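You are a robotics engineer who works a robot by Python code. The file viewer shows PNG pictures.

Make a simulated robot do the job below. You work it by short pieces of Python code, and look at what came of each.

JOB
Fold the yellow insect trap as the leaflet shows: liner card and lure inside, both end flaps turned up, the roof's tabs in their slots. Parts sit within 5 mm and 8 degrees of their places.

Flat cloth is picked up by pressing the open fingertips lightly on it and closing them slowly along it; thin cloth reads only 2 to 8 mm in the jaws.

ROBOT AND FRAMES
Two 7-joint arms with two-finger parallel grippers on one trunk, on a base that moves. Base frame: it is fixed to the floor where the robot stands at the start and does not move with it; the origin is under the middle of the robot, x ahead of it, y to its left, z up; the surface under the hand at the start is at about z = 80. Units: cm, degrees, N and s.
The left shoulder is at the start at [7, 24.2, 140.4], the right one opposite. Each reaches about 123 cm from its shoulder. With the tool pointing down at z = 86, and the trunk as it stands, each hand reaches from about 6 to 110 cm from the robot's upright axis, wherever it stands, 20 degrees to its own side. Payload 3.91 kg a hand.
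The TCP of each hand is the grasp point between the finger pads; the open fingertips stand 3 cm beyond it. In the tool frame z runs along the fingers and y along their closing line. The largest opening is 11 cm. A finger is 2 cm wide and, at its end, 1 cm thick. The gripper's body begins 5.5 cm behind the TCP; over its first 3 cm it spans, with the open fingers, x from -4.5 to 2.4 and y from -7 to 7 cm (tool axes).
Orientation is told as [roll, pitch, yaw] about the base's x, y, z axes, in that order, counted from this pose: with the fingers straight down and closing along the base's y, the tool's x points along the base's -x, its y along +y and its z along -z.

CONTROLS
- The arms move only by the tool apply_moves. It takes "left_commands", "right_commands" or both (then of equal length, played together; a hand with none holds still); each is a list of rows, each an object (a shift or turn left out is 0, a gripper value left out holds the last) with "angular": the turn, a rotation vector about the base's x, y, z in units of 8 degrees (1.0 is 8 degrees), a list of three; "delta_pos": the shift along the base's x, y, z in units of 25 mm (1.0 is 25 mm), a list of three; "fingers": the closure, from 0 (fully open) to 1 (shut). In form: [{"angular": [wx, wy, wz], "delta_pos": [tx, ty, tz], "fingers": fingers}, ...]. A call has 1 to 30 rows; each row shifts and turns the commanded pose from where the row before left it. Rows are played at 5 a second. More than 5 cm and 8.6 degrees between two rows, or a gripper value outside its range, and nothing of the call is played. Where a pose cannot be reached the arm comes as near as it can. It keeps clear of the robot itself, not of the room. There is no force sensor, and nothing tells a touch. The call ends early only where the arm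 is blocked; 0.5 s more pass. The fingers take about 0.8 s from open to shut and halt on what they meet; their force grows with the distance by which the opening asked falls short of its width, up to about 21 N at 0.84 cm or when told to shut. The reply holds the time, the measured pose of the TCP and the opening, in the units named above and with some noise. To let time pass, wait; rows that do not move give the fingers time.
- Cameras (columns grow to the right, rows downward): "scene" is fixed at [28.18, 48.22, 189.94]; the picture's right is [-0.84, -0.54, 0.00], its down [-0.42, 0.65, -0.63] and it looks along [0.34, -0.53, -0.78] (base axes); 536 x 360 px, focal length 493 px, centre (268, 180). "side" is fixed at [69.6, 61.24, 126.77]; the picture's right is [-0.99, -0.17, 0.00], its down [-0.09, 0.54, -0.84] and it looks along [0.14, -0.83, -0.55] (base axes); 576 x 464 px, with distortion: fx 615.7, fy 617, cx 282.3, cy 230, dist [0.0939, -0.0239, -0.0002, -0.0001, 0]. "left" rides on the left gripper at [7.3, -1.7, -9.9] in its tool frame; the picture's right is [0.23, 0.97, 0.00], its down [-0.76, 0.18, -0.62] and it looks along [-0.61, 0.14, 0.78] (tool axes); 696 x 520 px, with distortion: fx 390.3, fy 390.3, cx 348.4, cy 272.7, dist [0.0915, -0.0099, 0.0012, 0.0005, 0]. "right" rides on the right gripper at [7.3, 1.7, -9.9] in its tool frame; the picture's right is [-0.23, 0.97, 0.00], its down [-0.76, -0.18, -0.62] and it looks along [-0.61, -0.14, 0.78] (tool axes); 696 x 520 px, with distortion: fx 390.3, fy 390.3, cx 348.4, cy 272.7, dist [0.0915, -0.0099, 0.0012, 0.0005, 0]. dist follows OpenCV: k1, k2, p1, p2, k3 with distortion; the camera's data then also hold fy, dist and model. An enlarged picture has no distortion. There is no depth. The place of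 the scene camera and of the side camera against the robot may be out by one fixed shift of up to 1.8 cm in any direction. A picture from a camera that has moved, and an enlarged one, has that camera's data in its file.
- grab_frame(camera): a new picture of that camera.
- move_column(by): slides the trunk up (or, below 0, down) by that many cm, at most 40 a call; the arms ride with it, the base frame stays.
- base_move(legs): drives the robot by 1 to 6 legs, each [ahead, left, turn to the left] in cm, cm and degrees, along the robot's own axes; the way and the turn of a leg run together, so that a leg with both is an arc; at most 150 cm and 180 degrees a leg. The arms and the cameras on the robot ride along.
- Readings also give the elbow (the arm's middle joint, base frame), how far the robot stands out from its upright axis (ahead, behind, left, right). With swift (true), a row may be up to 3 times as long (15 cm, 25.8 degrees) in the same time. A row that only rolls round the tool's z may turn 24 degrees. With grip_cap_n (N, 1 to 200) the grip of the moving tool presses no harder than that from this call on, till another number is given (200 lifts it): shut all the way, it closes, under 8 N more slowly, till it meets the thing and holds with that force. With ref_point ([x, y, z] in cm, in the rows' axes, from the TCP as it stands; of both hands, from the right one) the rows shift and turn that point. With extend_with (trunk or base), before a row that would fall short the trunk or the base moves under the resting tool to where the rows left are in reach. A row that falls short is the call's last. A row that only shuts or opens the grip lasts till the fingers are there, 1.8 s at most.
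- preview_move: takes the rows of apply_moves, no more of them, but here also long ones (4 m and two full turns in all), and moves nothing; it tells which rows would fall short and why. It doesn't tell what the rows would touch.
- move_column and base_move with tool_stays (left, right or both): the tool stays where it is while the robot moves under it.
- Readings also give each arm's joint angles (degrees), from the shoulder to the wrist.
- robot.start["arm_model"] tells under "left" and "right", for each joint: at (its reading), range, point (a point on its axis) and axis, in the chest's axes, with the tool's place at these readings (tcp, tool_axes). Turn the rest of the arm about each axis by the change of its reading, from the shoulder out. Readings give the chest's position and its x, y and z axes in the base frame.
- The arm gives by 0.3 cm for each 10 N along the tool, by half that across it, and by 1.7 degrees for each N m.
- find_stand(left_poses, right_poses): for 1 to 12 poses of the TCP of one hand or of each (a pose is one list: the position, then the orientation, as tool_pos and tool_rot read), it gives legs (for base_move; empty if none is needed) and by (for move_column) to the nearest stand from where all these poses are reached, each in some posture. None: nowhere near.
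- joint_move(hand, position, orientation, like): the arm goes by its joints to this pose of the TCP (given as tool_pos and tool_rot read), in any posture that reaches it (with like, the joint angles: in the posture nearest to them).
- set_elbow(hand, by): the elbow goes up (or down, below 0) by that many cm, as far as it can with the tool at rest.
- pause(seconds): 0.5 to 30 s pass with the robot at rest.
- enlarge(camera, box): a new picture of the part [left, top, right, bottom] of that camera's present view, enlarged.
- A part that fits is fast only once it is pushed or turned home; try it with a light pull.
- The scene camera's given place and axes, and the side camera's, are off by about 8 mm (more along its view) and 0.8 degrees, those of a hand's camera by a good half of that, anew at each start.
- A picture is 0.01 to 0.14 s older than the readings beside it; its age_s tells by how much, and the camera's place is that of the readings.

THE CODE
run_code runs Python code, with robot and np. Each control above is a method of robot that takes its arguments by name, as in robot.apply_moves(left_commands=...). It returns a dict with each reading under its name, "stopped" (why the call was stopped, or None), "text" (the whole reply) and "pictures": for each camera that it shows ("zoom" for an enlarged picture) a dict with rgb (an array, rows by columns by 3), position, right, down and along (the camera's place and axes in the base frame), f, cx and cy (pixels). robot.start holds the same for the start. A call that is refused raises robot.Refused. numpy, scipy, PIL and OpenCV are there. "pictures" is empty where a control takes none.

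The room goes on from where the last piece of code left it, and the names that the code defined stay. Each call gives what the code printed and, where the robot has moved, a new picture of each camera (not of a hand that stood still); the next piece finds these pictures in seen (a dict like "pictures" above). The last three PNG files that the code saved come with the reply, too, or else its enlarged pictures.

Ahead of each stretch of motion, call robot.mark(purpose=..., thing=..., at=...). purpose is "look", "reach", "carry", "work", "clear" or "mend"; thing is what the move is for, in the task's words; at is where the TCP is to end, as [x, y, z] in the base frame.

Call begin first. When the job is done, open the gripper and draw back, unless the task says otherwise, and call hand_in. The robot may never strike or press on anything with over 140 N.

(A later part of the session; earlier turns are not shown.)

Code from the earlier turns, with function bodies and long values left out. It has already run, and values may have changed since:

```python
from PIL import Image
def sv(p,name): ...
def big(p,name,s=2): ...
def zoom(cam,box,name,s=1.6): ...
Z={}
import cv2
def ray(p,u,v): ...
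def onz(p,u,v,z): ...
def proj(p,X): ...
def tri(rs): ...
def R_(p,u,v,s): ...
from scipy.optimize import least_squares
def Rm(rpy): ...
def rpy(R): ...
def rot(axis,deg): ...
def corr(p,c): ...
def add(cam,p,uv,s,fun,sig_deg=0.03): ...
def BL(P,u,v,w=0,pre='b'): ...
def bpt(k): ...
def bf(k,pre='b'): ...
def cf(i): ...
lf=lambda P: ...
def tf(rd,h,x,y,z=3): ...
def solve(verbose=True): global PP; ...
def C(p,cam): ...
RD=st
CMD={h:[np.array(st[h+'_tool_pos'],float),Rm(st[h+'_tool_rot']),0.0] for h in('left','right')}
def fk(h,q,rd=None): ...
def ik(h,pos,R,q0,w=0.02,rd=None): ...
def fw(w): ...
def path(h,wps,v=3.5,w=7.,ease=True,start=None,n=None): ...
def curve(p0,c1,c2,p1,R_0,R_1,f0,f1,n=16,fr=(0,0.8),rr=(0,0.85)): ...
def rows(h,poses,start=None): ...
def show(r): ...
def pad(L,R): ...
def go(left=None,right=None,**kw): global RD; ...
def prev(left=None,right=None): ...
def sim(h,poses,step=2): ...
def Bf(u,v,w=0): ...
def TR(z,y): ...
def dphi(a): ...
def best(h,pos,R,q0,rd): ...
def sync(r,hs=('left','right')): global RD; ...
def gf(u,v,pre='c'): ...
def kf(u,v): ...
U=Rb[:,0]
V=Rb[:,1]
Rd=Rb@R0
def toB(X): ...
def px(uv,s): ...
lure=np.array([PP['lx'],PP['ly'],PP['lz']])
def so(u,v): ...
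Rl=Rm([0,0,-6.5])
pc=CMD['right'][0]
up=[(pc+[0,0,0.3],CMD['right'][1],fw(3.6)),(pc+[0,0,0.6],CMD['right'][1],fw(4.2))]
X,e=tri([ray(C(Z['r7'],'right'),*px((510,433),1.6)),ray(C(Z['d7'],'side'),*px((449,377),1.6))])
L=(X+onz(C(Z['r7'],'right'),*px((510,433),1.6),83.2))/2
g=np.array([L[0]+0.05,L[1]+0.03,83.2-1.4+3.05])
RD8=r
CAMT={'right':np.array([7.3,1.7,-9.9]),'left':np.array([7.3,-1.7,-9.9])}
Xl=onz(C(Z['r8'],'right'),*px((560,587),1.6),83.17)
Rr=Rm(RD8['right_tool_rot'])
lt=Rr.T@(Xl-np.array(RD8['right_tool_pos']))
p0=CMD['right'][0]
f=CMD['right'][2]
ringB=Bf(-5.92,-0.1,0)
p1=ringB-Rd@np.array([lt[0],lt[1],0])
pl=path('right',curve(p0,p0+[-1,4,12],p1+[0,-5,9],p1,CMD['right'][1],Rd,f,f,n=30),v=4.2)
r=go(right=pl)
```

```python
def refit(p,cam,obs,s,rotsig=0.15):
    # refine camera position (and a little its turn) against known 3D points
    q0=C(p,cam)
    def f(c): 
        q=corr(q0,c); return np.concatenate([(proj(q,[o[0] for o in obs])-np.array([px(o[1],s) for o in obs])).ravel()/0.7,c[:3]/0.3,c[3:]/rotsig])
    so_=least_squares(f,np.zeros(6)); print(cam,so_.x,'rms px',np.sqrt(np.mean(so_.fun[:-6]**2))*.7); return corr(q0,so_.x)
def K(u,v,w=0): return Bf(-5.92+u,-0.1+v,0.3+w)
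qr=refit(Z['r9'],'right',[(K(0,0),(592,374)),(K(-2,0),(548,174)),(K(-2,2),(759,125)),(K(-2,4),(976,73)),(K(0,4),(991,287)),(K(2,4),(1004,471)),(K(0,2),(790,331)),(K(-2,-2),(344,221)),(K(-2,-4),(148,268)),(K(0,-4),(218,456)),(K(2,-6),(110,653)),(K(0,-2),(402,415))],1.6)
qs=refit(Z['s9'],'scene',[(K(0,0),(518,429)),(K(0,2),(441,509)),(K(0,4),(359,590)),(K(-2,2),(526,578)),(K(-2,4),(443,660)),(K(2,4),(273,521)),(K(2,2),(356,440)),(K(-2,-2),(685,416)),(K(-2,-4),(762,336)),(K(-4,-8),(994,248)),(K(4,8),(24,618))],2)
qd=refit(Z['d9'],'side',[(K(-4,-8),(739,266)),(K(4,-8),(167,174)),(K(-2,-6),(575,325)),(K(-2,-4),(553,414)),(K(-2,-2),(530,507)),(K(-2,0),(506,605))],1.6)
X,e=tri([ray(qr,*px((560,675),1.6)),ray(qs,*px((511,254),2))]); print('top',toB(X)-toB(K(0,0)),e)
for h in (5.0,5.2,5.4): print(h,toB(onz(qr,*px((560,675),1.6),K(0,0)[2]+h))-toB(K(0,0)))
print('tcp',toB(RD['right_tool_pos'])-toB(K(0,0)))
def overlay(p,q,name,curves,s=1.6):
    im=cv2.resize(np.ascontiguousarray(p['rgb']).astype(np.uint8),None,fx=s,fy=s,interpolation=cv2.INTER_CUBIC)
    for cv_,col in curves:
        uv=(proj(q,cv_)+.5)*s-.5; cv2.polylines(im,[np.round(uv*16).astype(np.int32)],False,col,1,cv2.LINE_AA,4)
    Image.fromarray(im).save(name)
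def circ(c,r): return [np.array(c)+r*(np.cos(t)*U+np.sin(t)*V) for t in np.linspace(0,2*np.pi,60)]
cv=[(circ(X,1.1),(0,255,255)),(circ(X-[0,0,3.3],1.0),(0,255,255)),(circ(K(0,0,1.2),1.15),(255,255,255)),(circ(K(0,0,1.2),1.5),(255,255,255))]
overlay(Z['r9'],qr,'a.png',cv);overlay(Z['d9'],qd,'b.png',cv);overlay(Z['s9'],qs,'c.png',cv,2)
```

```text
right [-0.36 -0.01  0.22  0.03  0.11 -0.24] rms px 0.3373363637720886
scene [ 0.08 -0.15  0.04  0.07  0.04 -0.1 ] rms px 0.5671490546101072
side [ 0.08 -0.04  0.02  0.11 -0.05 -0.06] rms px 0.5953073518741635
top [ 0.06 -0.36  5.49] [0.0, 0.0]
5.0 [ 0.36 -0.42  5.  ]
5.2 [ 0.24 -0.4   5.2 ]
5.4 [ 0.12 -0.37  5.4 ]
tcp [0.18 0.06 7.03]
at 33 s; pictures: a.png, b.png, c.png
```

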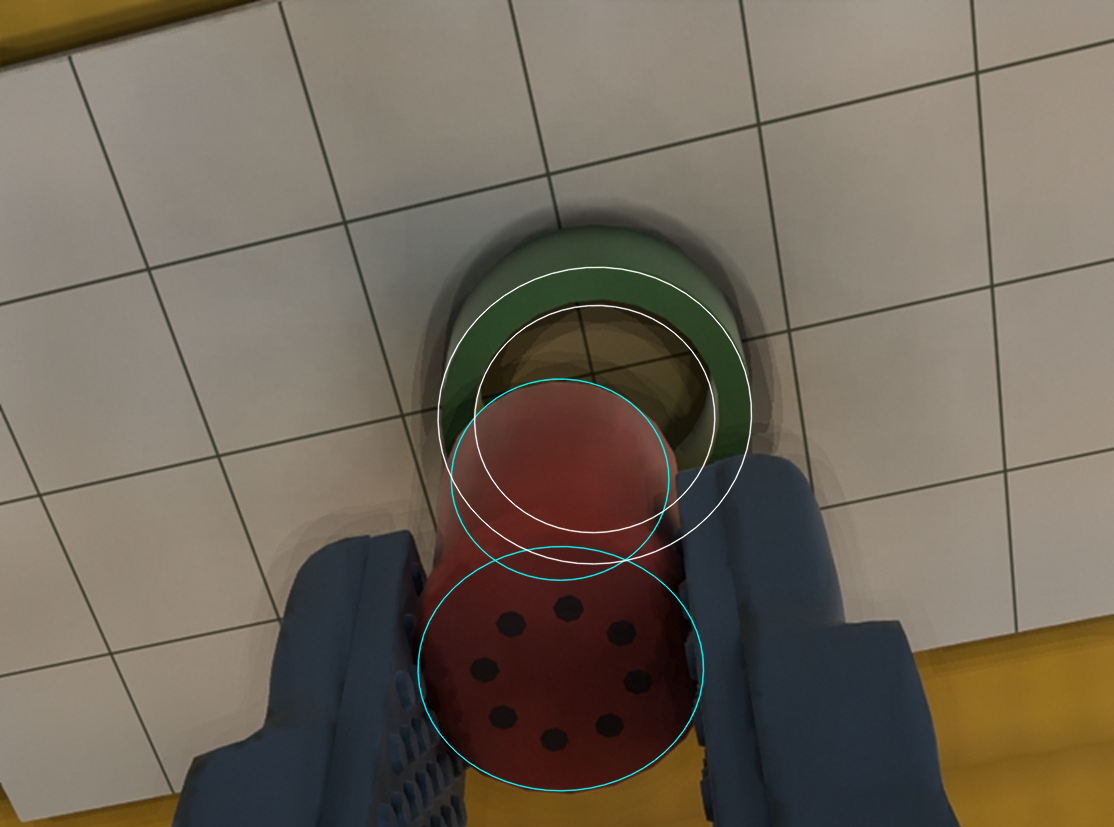

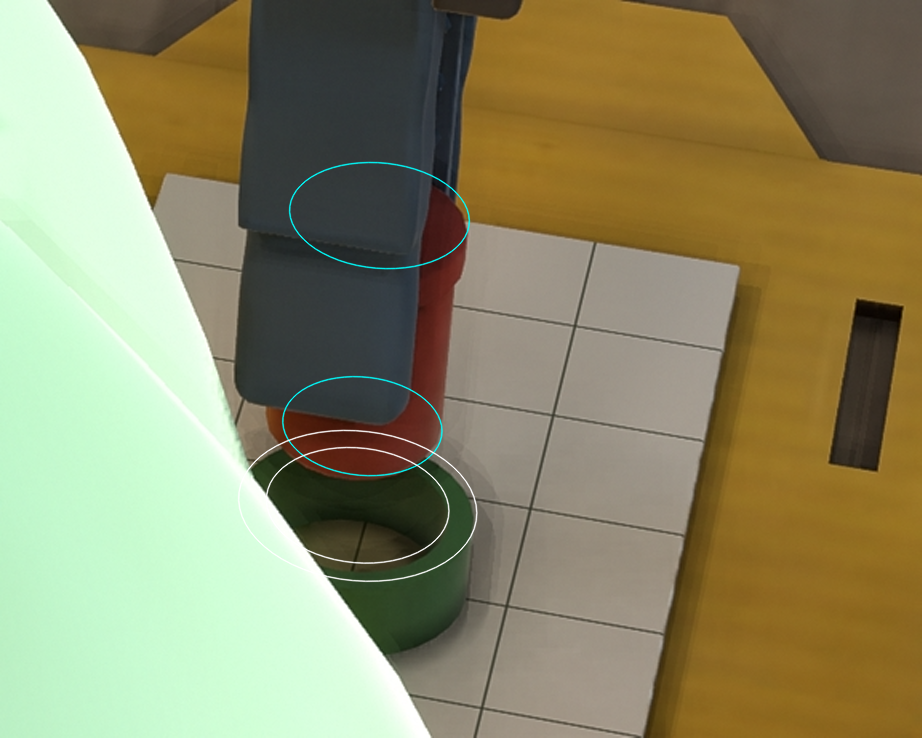

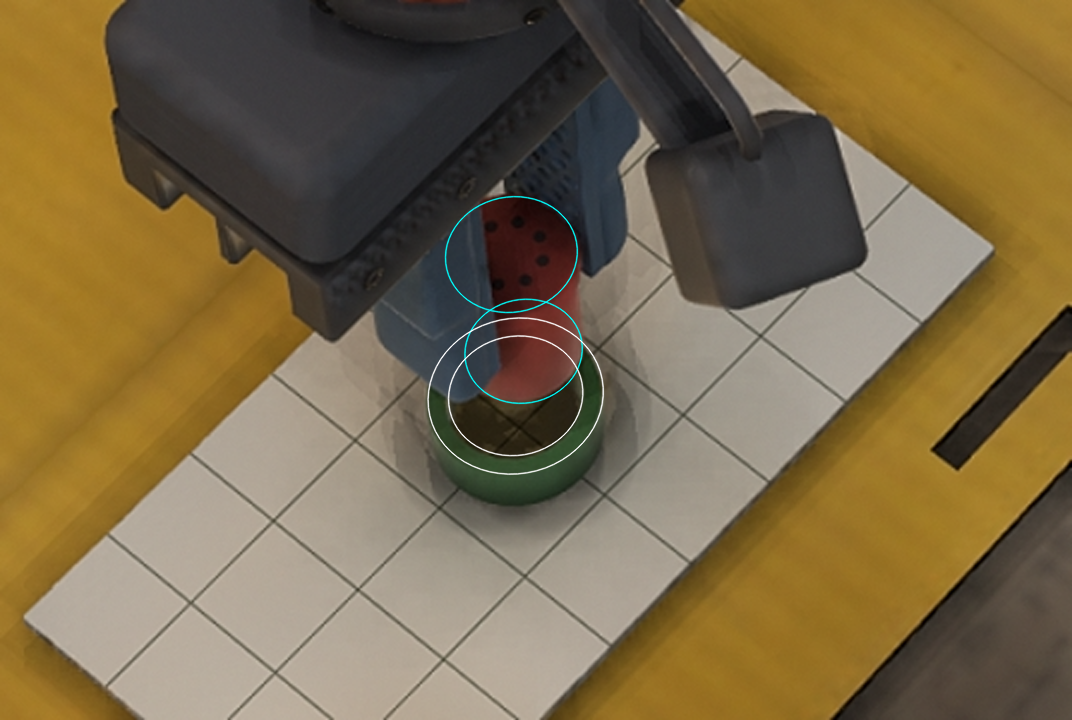

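```python
r_=robot.grab_frame(camera='right'); print(r_['text']); print({k:v for k,v in r_['pictures']['right'].items() if k in('position','age_s')}, Z['r9']['position'],Z['r9']['age_s'])
pt=CMD['right'][0]+0.36*V-0.08*U+[0,0,-0.8]
robot.mark(purpose='carry',thing='lure',at=list(pt))
r=go(right=path('right',[(pt,None,None)],v=0.4)); RD10=r
Z['r10']=zoom('right',[230,70,470,260],'a.png',1.6)
Z['d10']=zoom('side',[320,245,420,325],'b.png',1.6)
Z['s10']=zoom('scene',[190,245,250,295],'c.png',2)
```

```text
taken
{'position': array([63.62,  7.36, 97.26]), 'age_s': 0.023} [63.62  7.36 97.26] 0.023
t 33.8 stopped None
left [89.01, 18.41, 105.44] [0.2, 0.0, 0.2] w 11.0 err [-0.1   0.12 -0.02] [0. 0. 0.] q [84.1, 14.7, -73.4, 87.9, 82.9, -104.7, 66.6] el [64.9, 61.33, 112.96]
right [70.64, 5.21, 86.4] [0.2, -0.1, -6.6] w 2.07 err [-0.05 -0.03 -0.1 ] [ 0.19 -0.12 -0.2 ] q [-56.3, 141.2, 33.4, 126.1, 93.3, -48.5, 84.7] el [57.92, -30.66, 138.71]
chest [9.49, 21.61, 117.45] [85.8, 27.0, 42.9, 66.4]
at 34 s; pictures: scene, right, side, a.png, b.png, c.png
```

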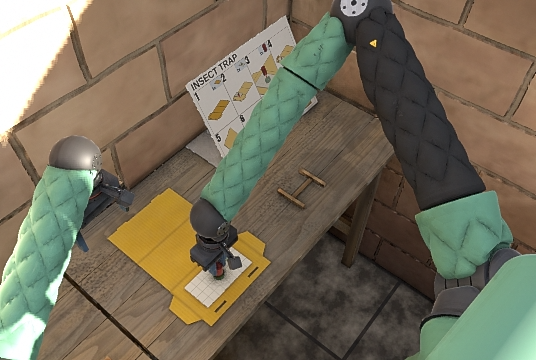

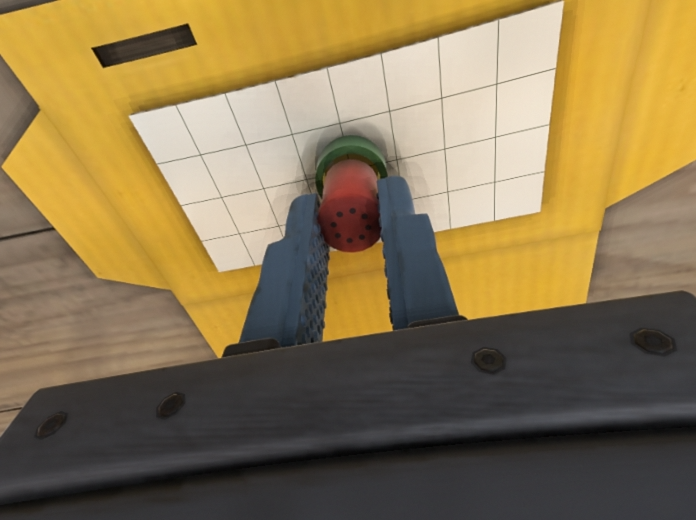

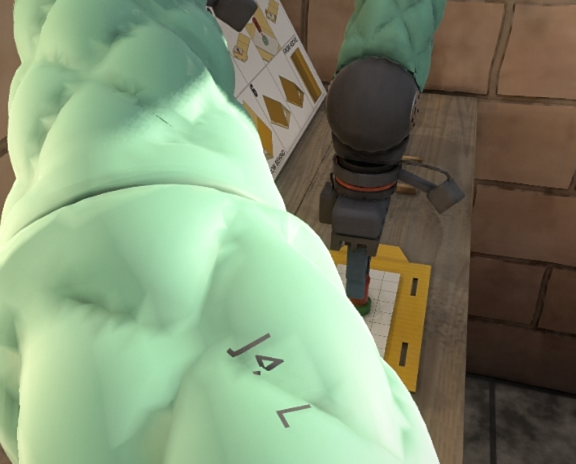

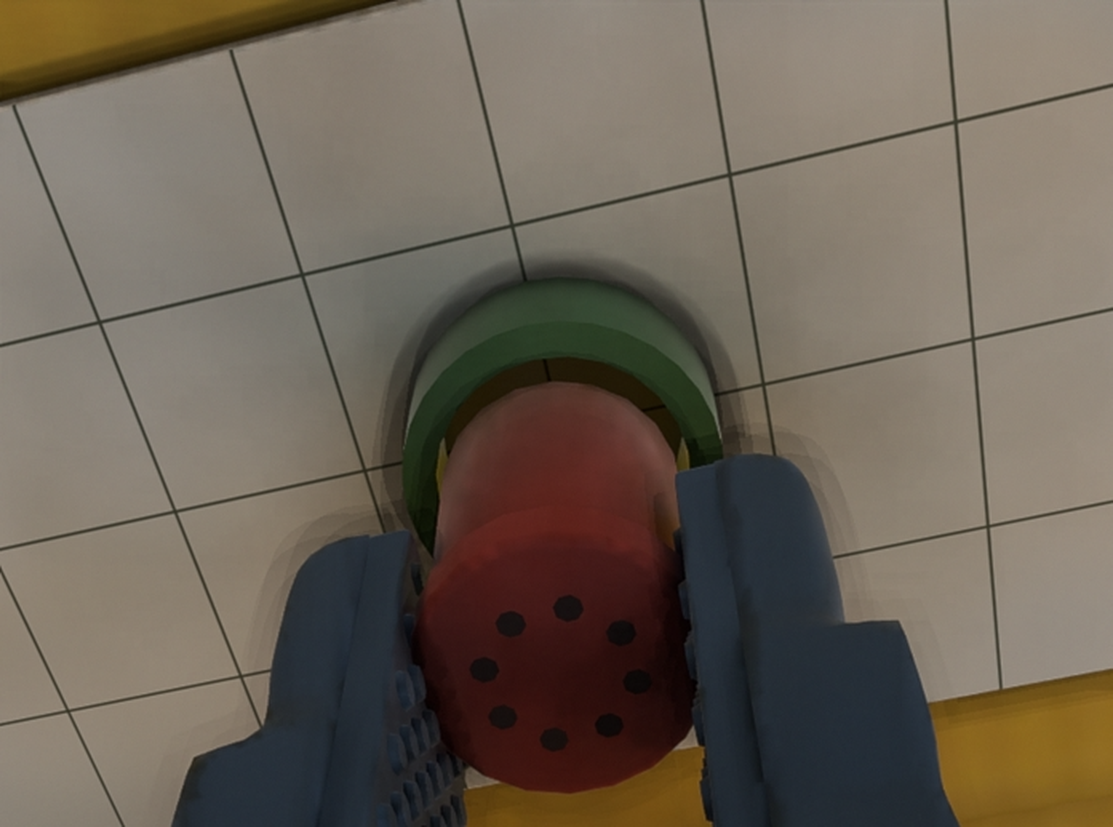

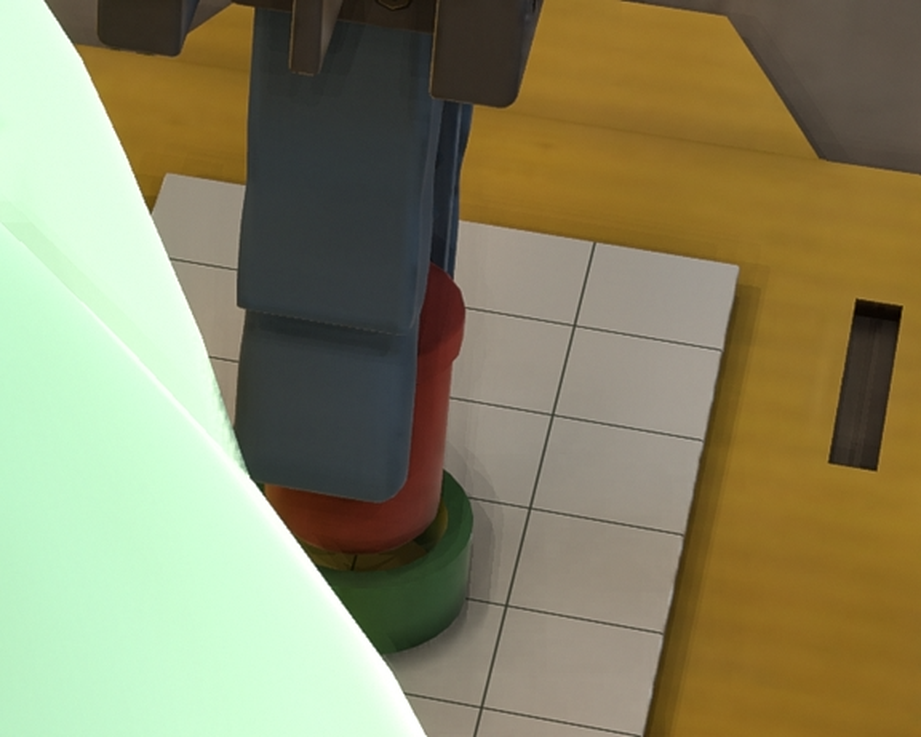

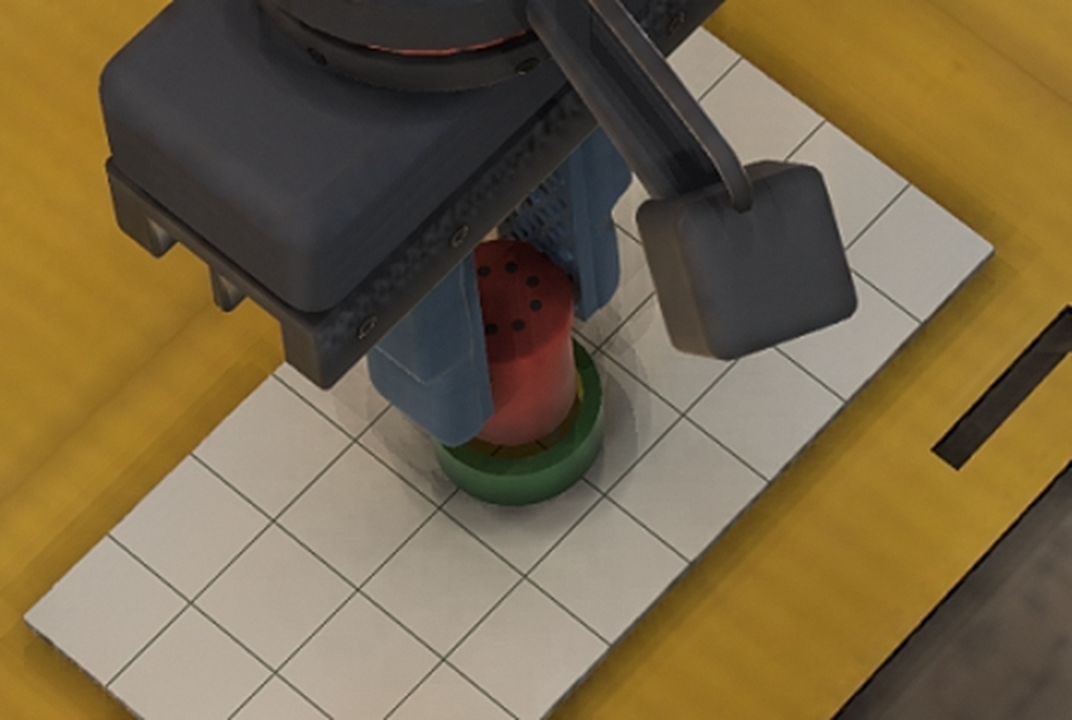

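```python
pt=CMD['right'][0]+0.04*V-0.04*U+[0,0,-1.75]
robot.mark(purpose='work',thing='lure',at=list(pt))
r=go(right=path('right',[(pt,None,None)],v=0.4)); RD11=r
Z['r11']=zoom('right',[230,70,470,260],'a.png',1.6)
Z['d11']=zoom('side',[320,245,420,325],'b.png',1.6)
Z['s11']=zoom('scene',[190,245,250,295],'c.png',2)
```

```text
t 35.3 stopped None
left [88.98, 18.41, 105.45] [0.2, 0.0, 0.2] w 11.0 err [-0.13  0.12 -0.01] [0. 0. 0.] q [84.0, 14.6, -73.5, 87.8, 82.9, -104.6, 66.5] el [64.9, 61.33, 112.96]
right [70.76, 5.22, 85.32] [0.1, -0.1, -6.5] w 2.07 err [ 0.11 -0.06  0.57] [ 0.09 -0.11 -0.1 ] q [-57.5, 141.8, 33.1, 125.6, 92.3, -47.7, 85.3] el [58.58, -30.31, 138.58]
chest [9.37, 21.66, 117.42] [85.8, 27.0, 42.9, 66.0]
at 35 s; pictures: scene, right, side, a.png, b.png, c.png
```

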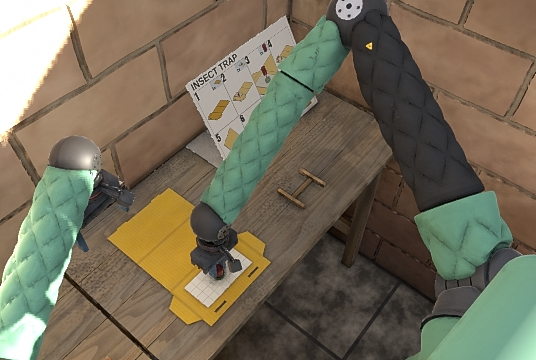

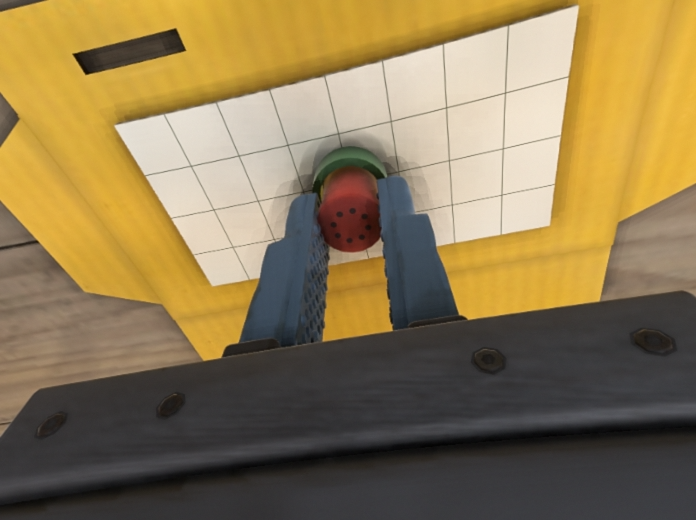

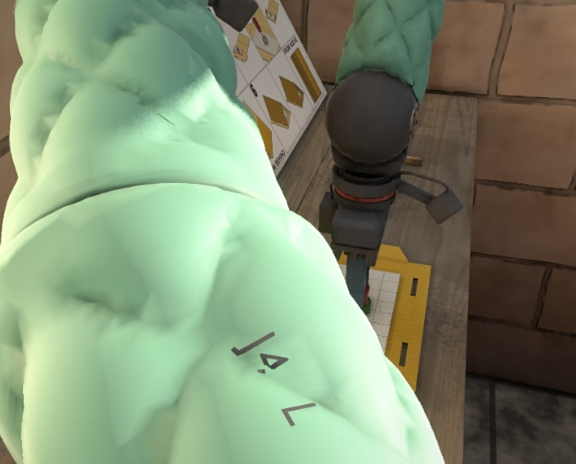

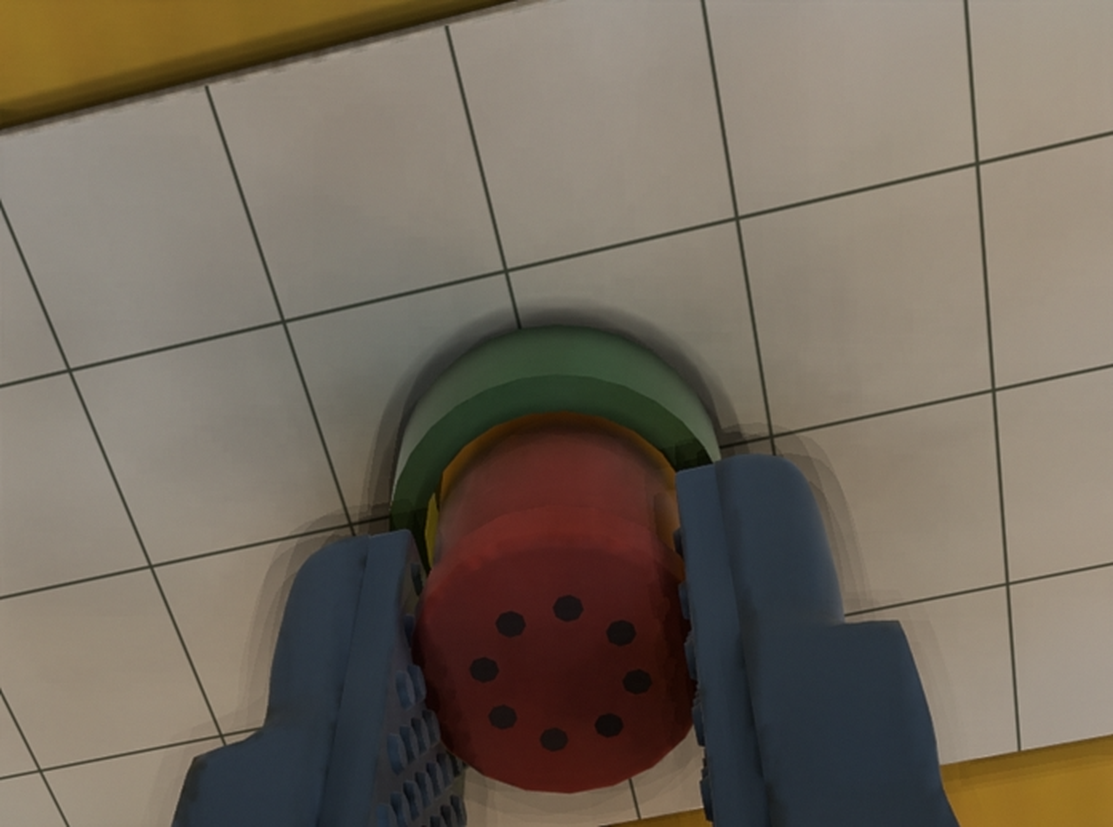

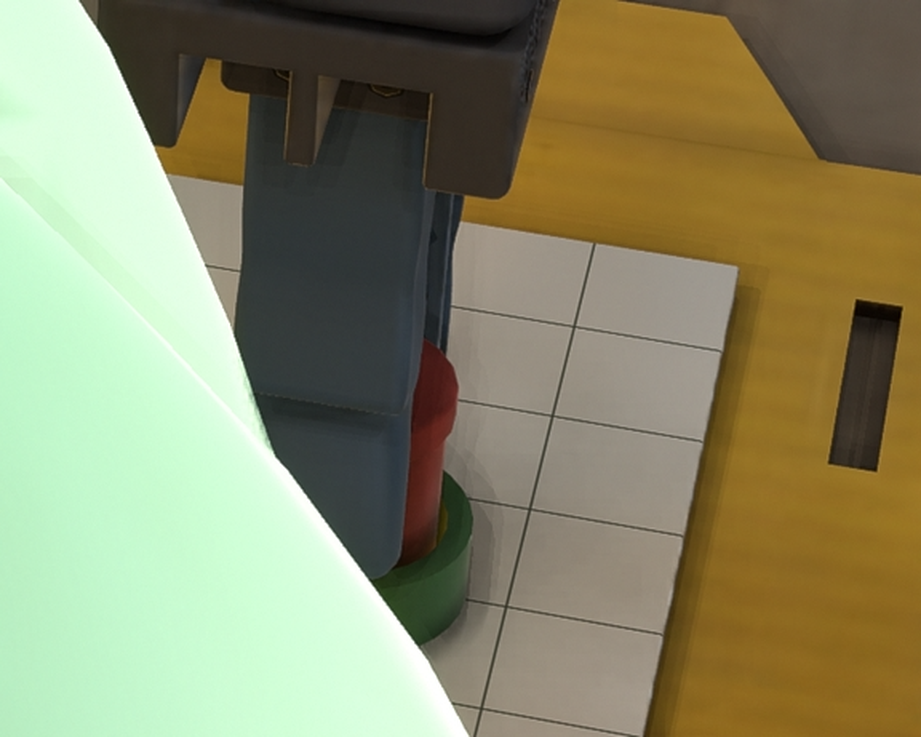

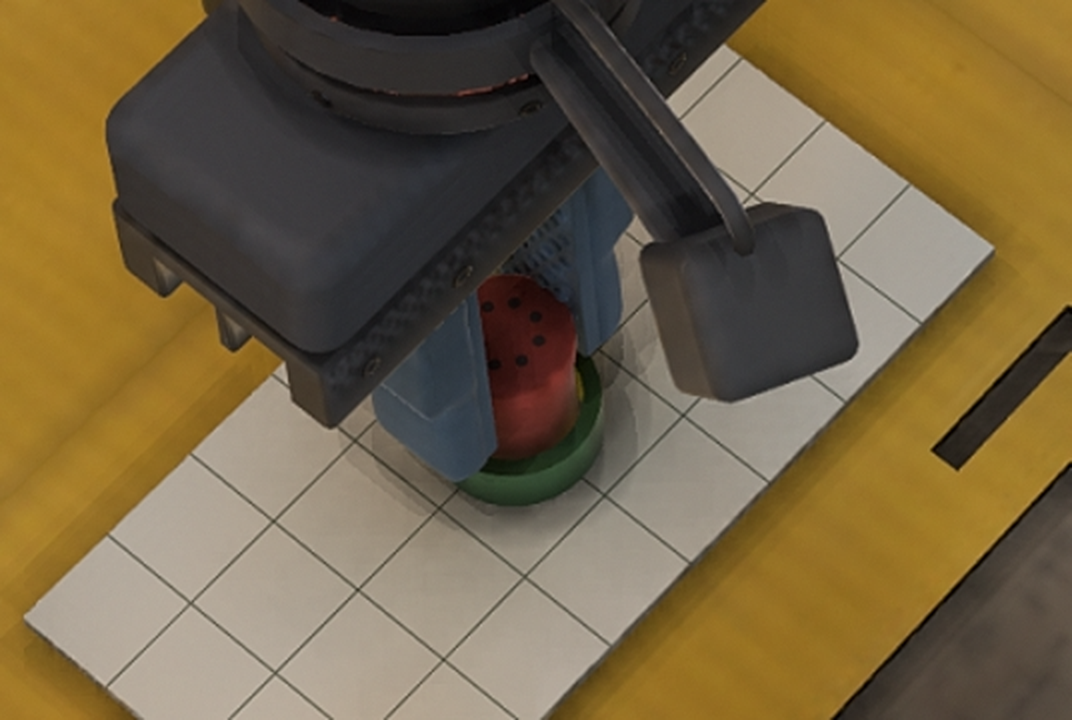

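```python
pseat=CMD['right'][0].copy()
pt=pseat+[0,0,0.57+0.3]
robot.mark(purpose='work',thing='lure',at=list(pt))
r=go(right=path('right',[(pt,None,None)],v=0.35)); RD12=r
Z['r12']=zoom('right',[230,70,470,260],'a.png',1.6)
Z['d12']=zoom('side',[320,245,420,325],'b.png',1.6)
Z['s12']=zoom('scene',[190,245,250,295],'c.png',2)
```

```text
t 36.3 stopped None
left [89.0, 18.42, 105.46] [0.2, 0.0, 0.2] w 11.0 err [-0.11  0.13  0.  ] [0. 0. 0.] q [84.1, 14.7, -73.4, 87.9, 82.9, -104.7, 66.6] el [64.9, 61.33, 112.96]
right [70.73, 5.33, 85.63] [0.2, -0.1, -6.6] w 2.07 err [0.08 0.05 0.01] [ 0.19 -0.12 -0.2 ] q [-57.1, 141.7, 33.2, 125.8, 92.5, -47.8, 85.3] el [58.33, -30.43, 138.71]
chest [9.62, 21.61, 117.29] [85.8, 27.0, 42.9, 66.1]
at 36 s; pictures: scene, side, a.png, b.png, c.png
```

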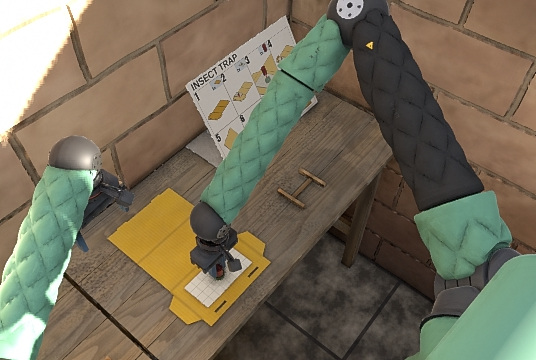

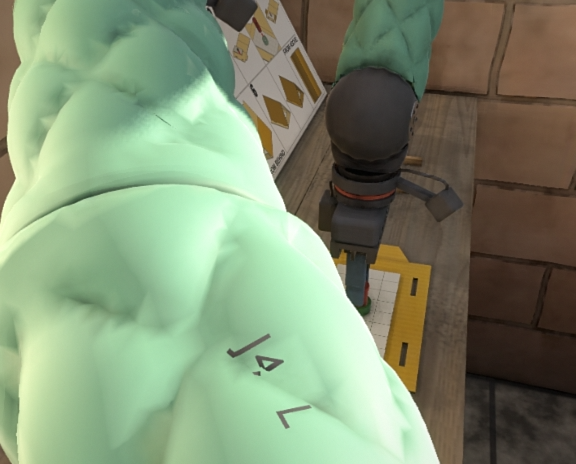

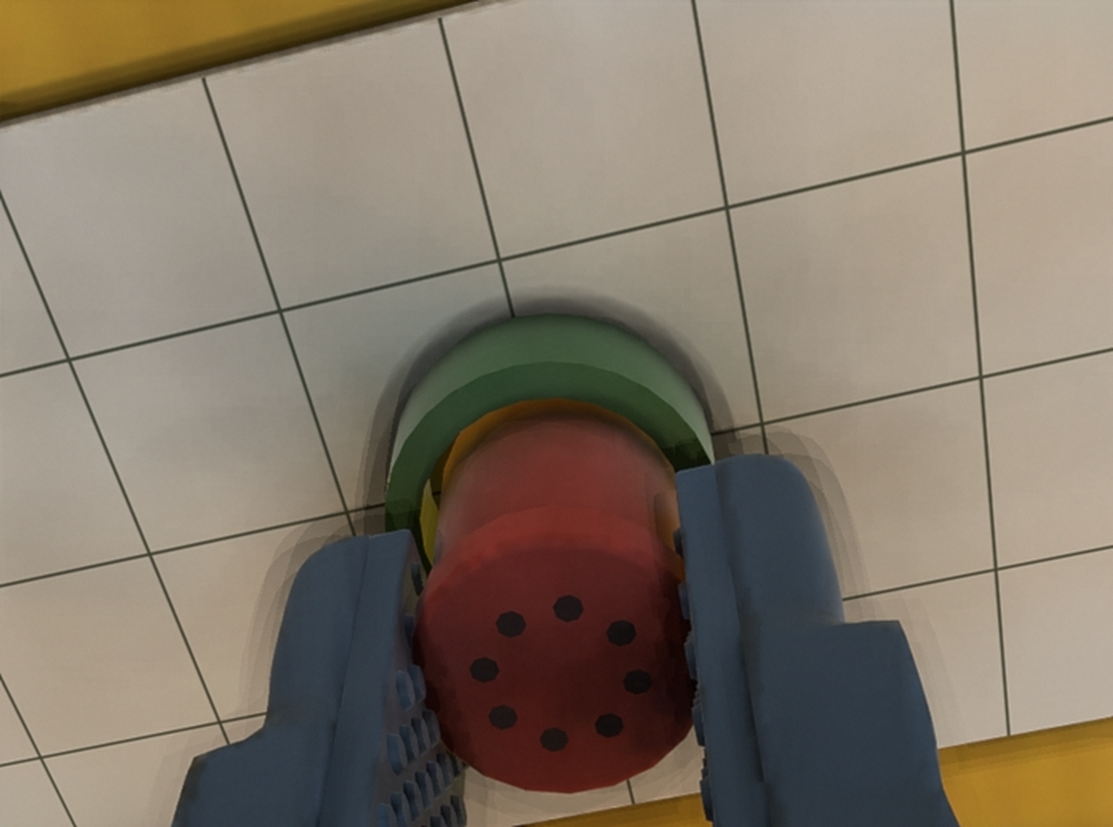

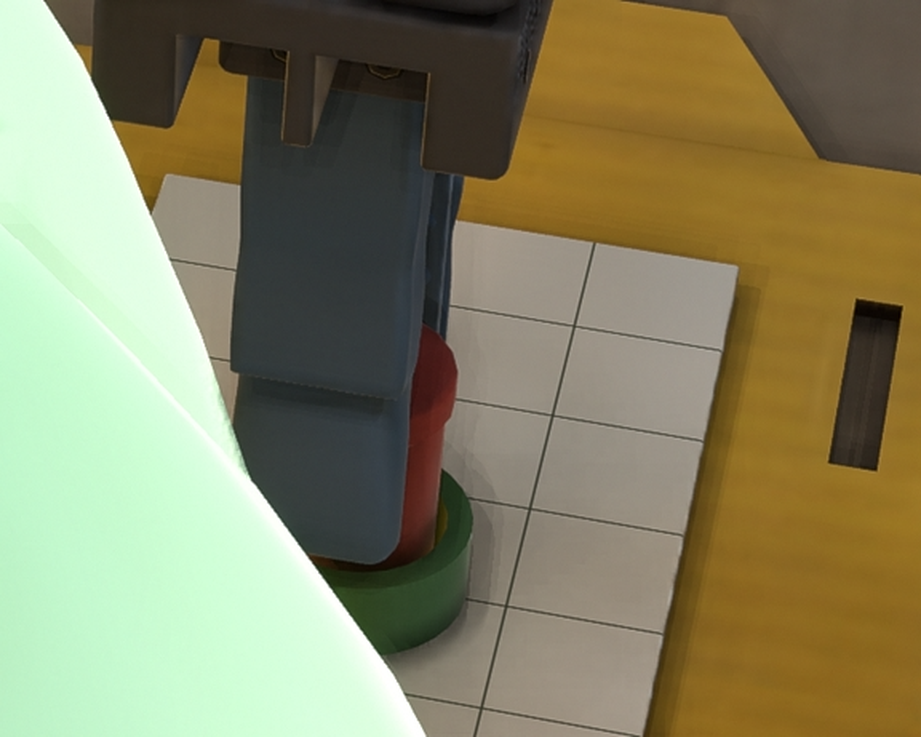

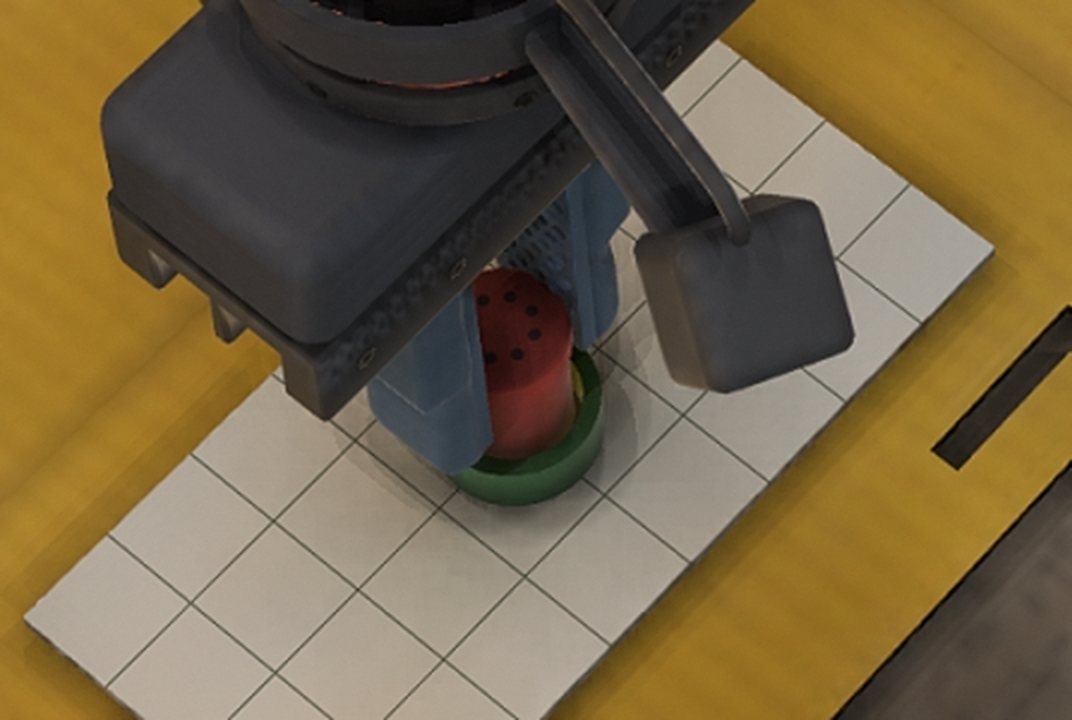

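```python
def tcp_for(pt,R,off): return np.array(pt)-R@np.array(off,float)
TB=-0.3  # table in blank frame
f=CMD['right'][2]; Rr=CMD['right'][1]
robot.mark(purpose='work',thing='lure',at=list(pseat))
pdn=pseat+[0,0,-0.1]
r=go(right=path('right',[(pdn,None,None)],v=0.45))
RfR=rot(U,5)@Rd
pR=tcp_for(Bf(-6,-14.75,TB+0.9),RfR,[0,-2.5,3])
a=[(pdn+[0,0,0.4],Rr,fw(3.0)),(pdn+[0,0,0.8],Rr,fw(3.8))]
plR=a+path('right',curve(a[-1][0],a[-1][0]+[0,0,6],pR+[0,1,7],pR,Rr,RfR,fw(3.8),fw(5.0),n=24,rr=(0.2,0.85)),v=2.2,start=a[-1])
pH=Bf(-6,10.2,3+0.1); p0=CMD['left'][0]
plL=path('left',curve(p0,p0+[-9,3,-3],pH+[0,2,13],pH+[0,0,1.0],CMD['left'][1],Rd,0,1,n=24),n=len(plR))
prev(plL,plR); print(len(plR))
for a_,b_ in zip(plL,plR): print(toB(a_[0]),toB(b_[0]))
```

```text
t 37.1 stopped None
left [88.95, 18.43, 105.49] [0.2, 0.0, 0.2] w 11.0 err [-0.16  0.14  0.03] [0. 0. 0.] q [84.0, 14.6, -73.5, 87.8, 82.9, -104.6, 66.5] el [64.9, 61.33, 112.96]
right [70.79, 5.34, 85.29] [0.1, -0.1, -6.5] w 2.07 err [0.14 0.06 0.64] [ 0.09 -0.11 -0.1 ] q [-57.5, 141.9, 33.1, 125.5, 92.3, -47.6, 85.3] el [58.71, -30.21, 138.26]
chest [9.43, 21.55, 117.45] [85.7, 27.0, 43.0, 65.9]
every row is in reach
13
[10.56 15.43 25.19] [-5.82  0.35  4.95]
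[ 9.   15.66 24.62] [-5.82  0.35  5.35]
[ 6.52 15.78 23.55] [-5.82  0.31  5.81]
[ 3.97 15.58 22.16] [-5.83 -0.08  7.13]
[ 1.61 15.12 20.54] [-5.86 -1.44  8.57]
[-0.5  14.46 18.65] [-5.9  -3.32  9.31]
[-2.31 13.67 16.53] [-5.94 -5.33  9.47]
[-3.79 12.82 14.17] [-5.98 -7.33  9.17]
[-4.88 11.98 11.62] [-6.01 -9.21  8.4 ]
[-5.6  11.22  8.91] [ -6.02 -10.83   7.19]
[-5.94 10.61  6.3 ] [ -6.02 -11.98   5.56]
[-5.99 10.3   4.65] [ -6.01 -12.42   4.26]
[-6.  10.2  4.1] [ -6.   -12.52   3.81]
at 37 s; pictures: scene, side
```

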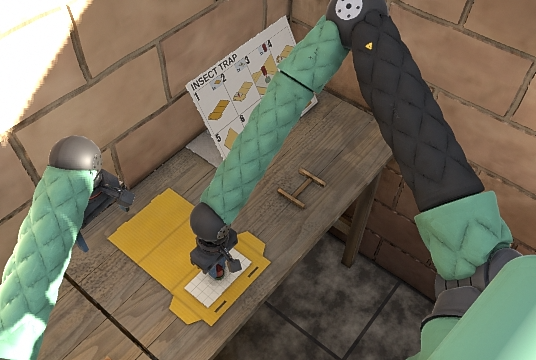

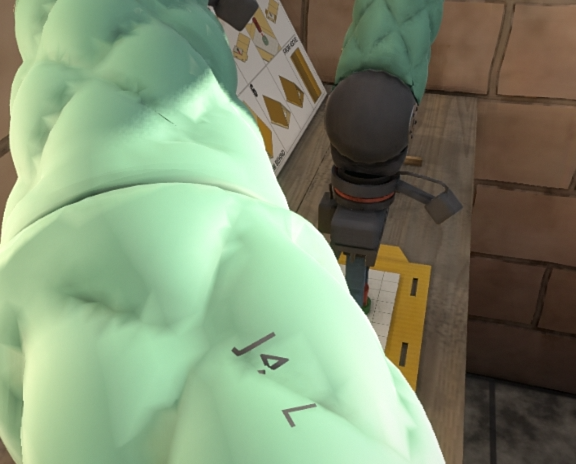

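```python
a=[(pdn+[0,0,0.45],Rr,f),(pdn+[0,0,0.45],Rr,fw(3.8))]
plR=a+path('right',curve(a[-1][0],a[-1][0]+[0,0,6.5],pR+[0,1,7],pR,Rr,RfR,fw(3.8),fw(5.0),n=24,rr=(0.2,0.85)),v=2.0,start=a[-1])
plL=[tuple(CMD['left'])]*2+path('left',curve(p0,p0+[-9,3,-3],pH+[0,2,13],pH+[0,0,1.0],CMD['left'][1],Rd,0,1,n=24),n=len(plR)-2)
robot.mark(purpose='reach',thing='right end flap',at=list(pR))
r=go(plL,plR); RD13=r
Z['r13']=zoom('right',[150,40,620,390],'a.png',1.8)
Z['l13']=zoom('left',[100,20,600,390],'b.png',1.8)
Z['s13']=zoom('scene',[150,200,290,335],'c.png',2)
```

```text
t 41.3 stopped None
left [71.51, 15.25, 84.23] [-0.2, 0.0, -6.5] w 0.01 err [-0.06  0.16  0.03] [-0.2   0.02 -0.1 ] q [74.5, 19.0, -88.1, 109.1, 74.5, -91.5, 78.1] el [62.34, 64.72, 103.47]
right [69.09, -7.47, 83.78] [5.1, 0.2, -6.5] w 4.99 err [ 0.06  0.02 -0.12] [ 0.12  0.19 -0.1 ] q [-52.0, 124.2, 24.6, 127.2, 89.5, -47.6, 70.6] el [48.22, -43.3, 134.16]
chest [9.37, 21.49, 117.35] [69.2, 27.0, 44.9, 78.5]
at 41 s; pictures: scene, right, left, side, a.png, b.png, c.png
```

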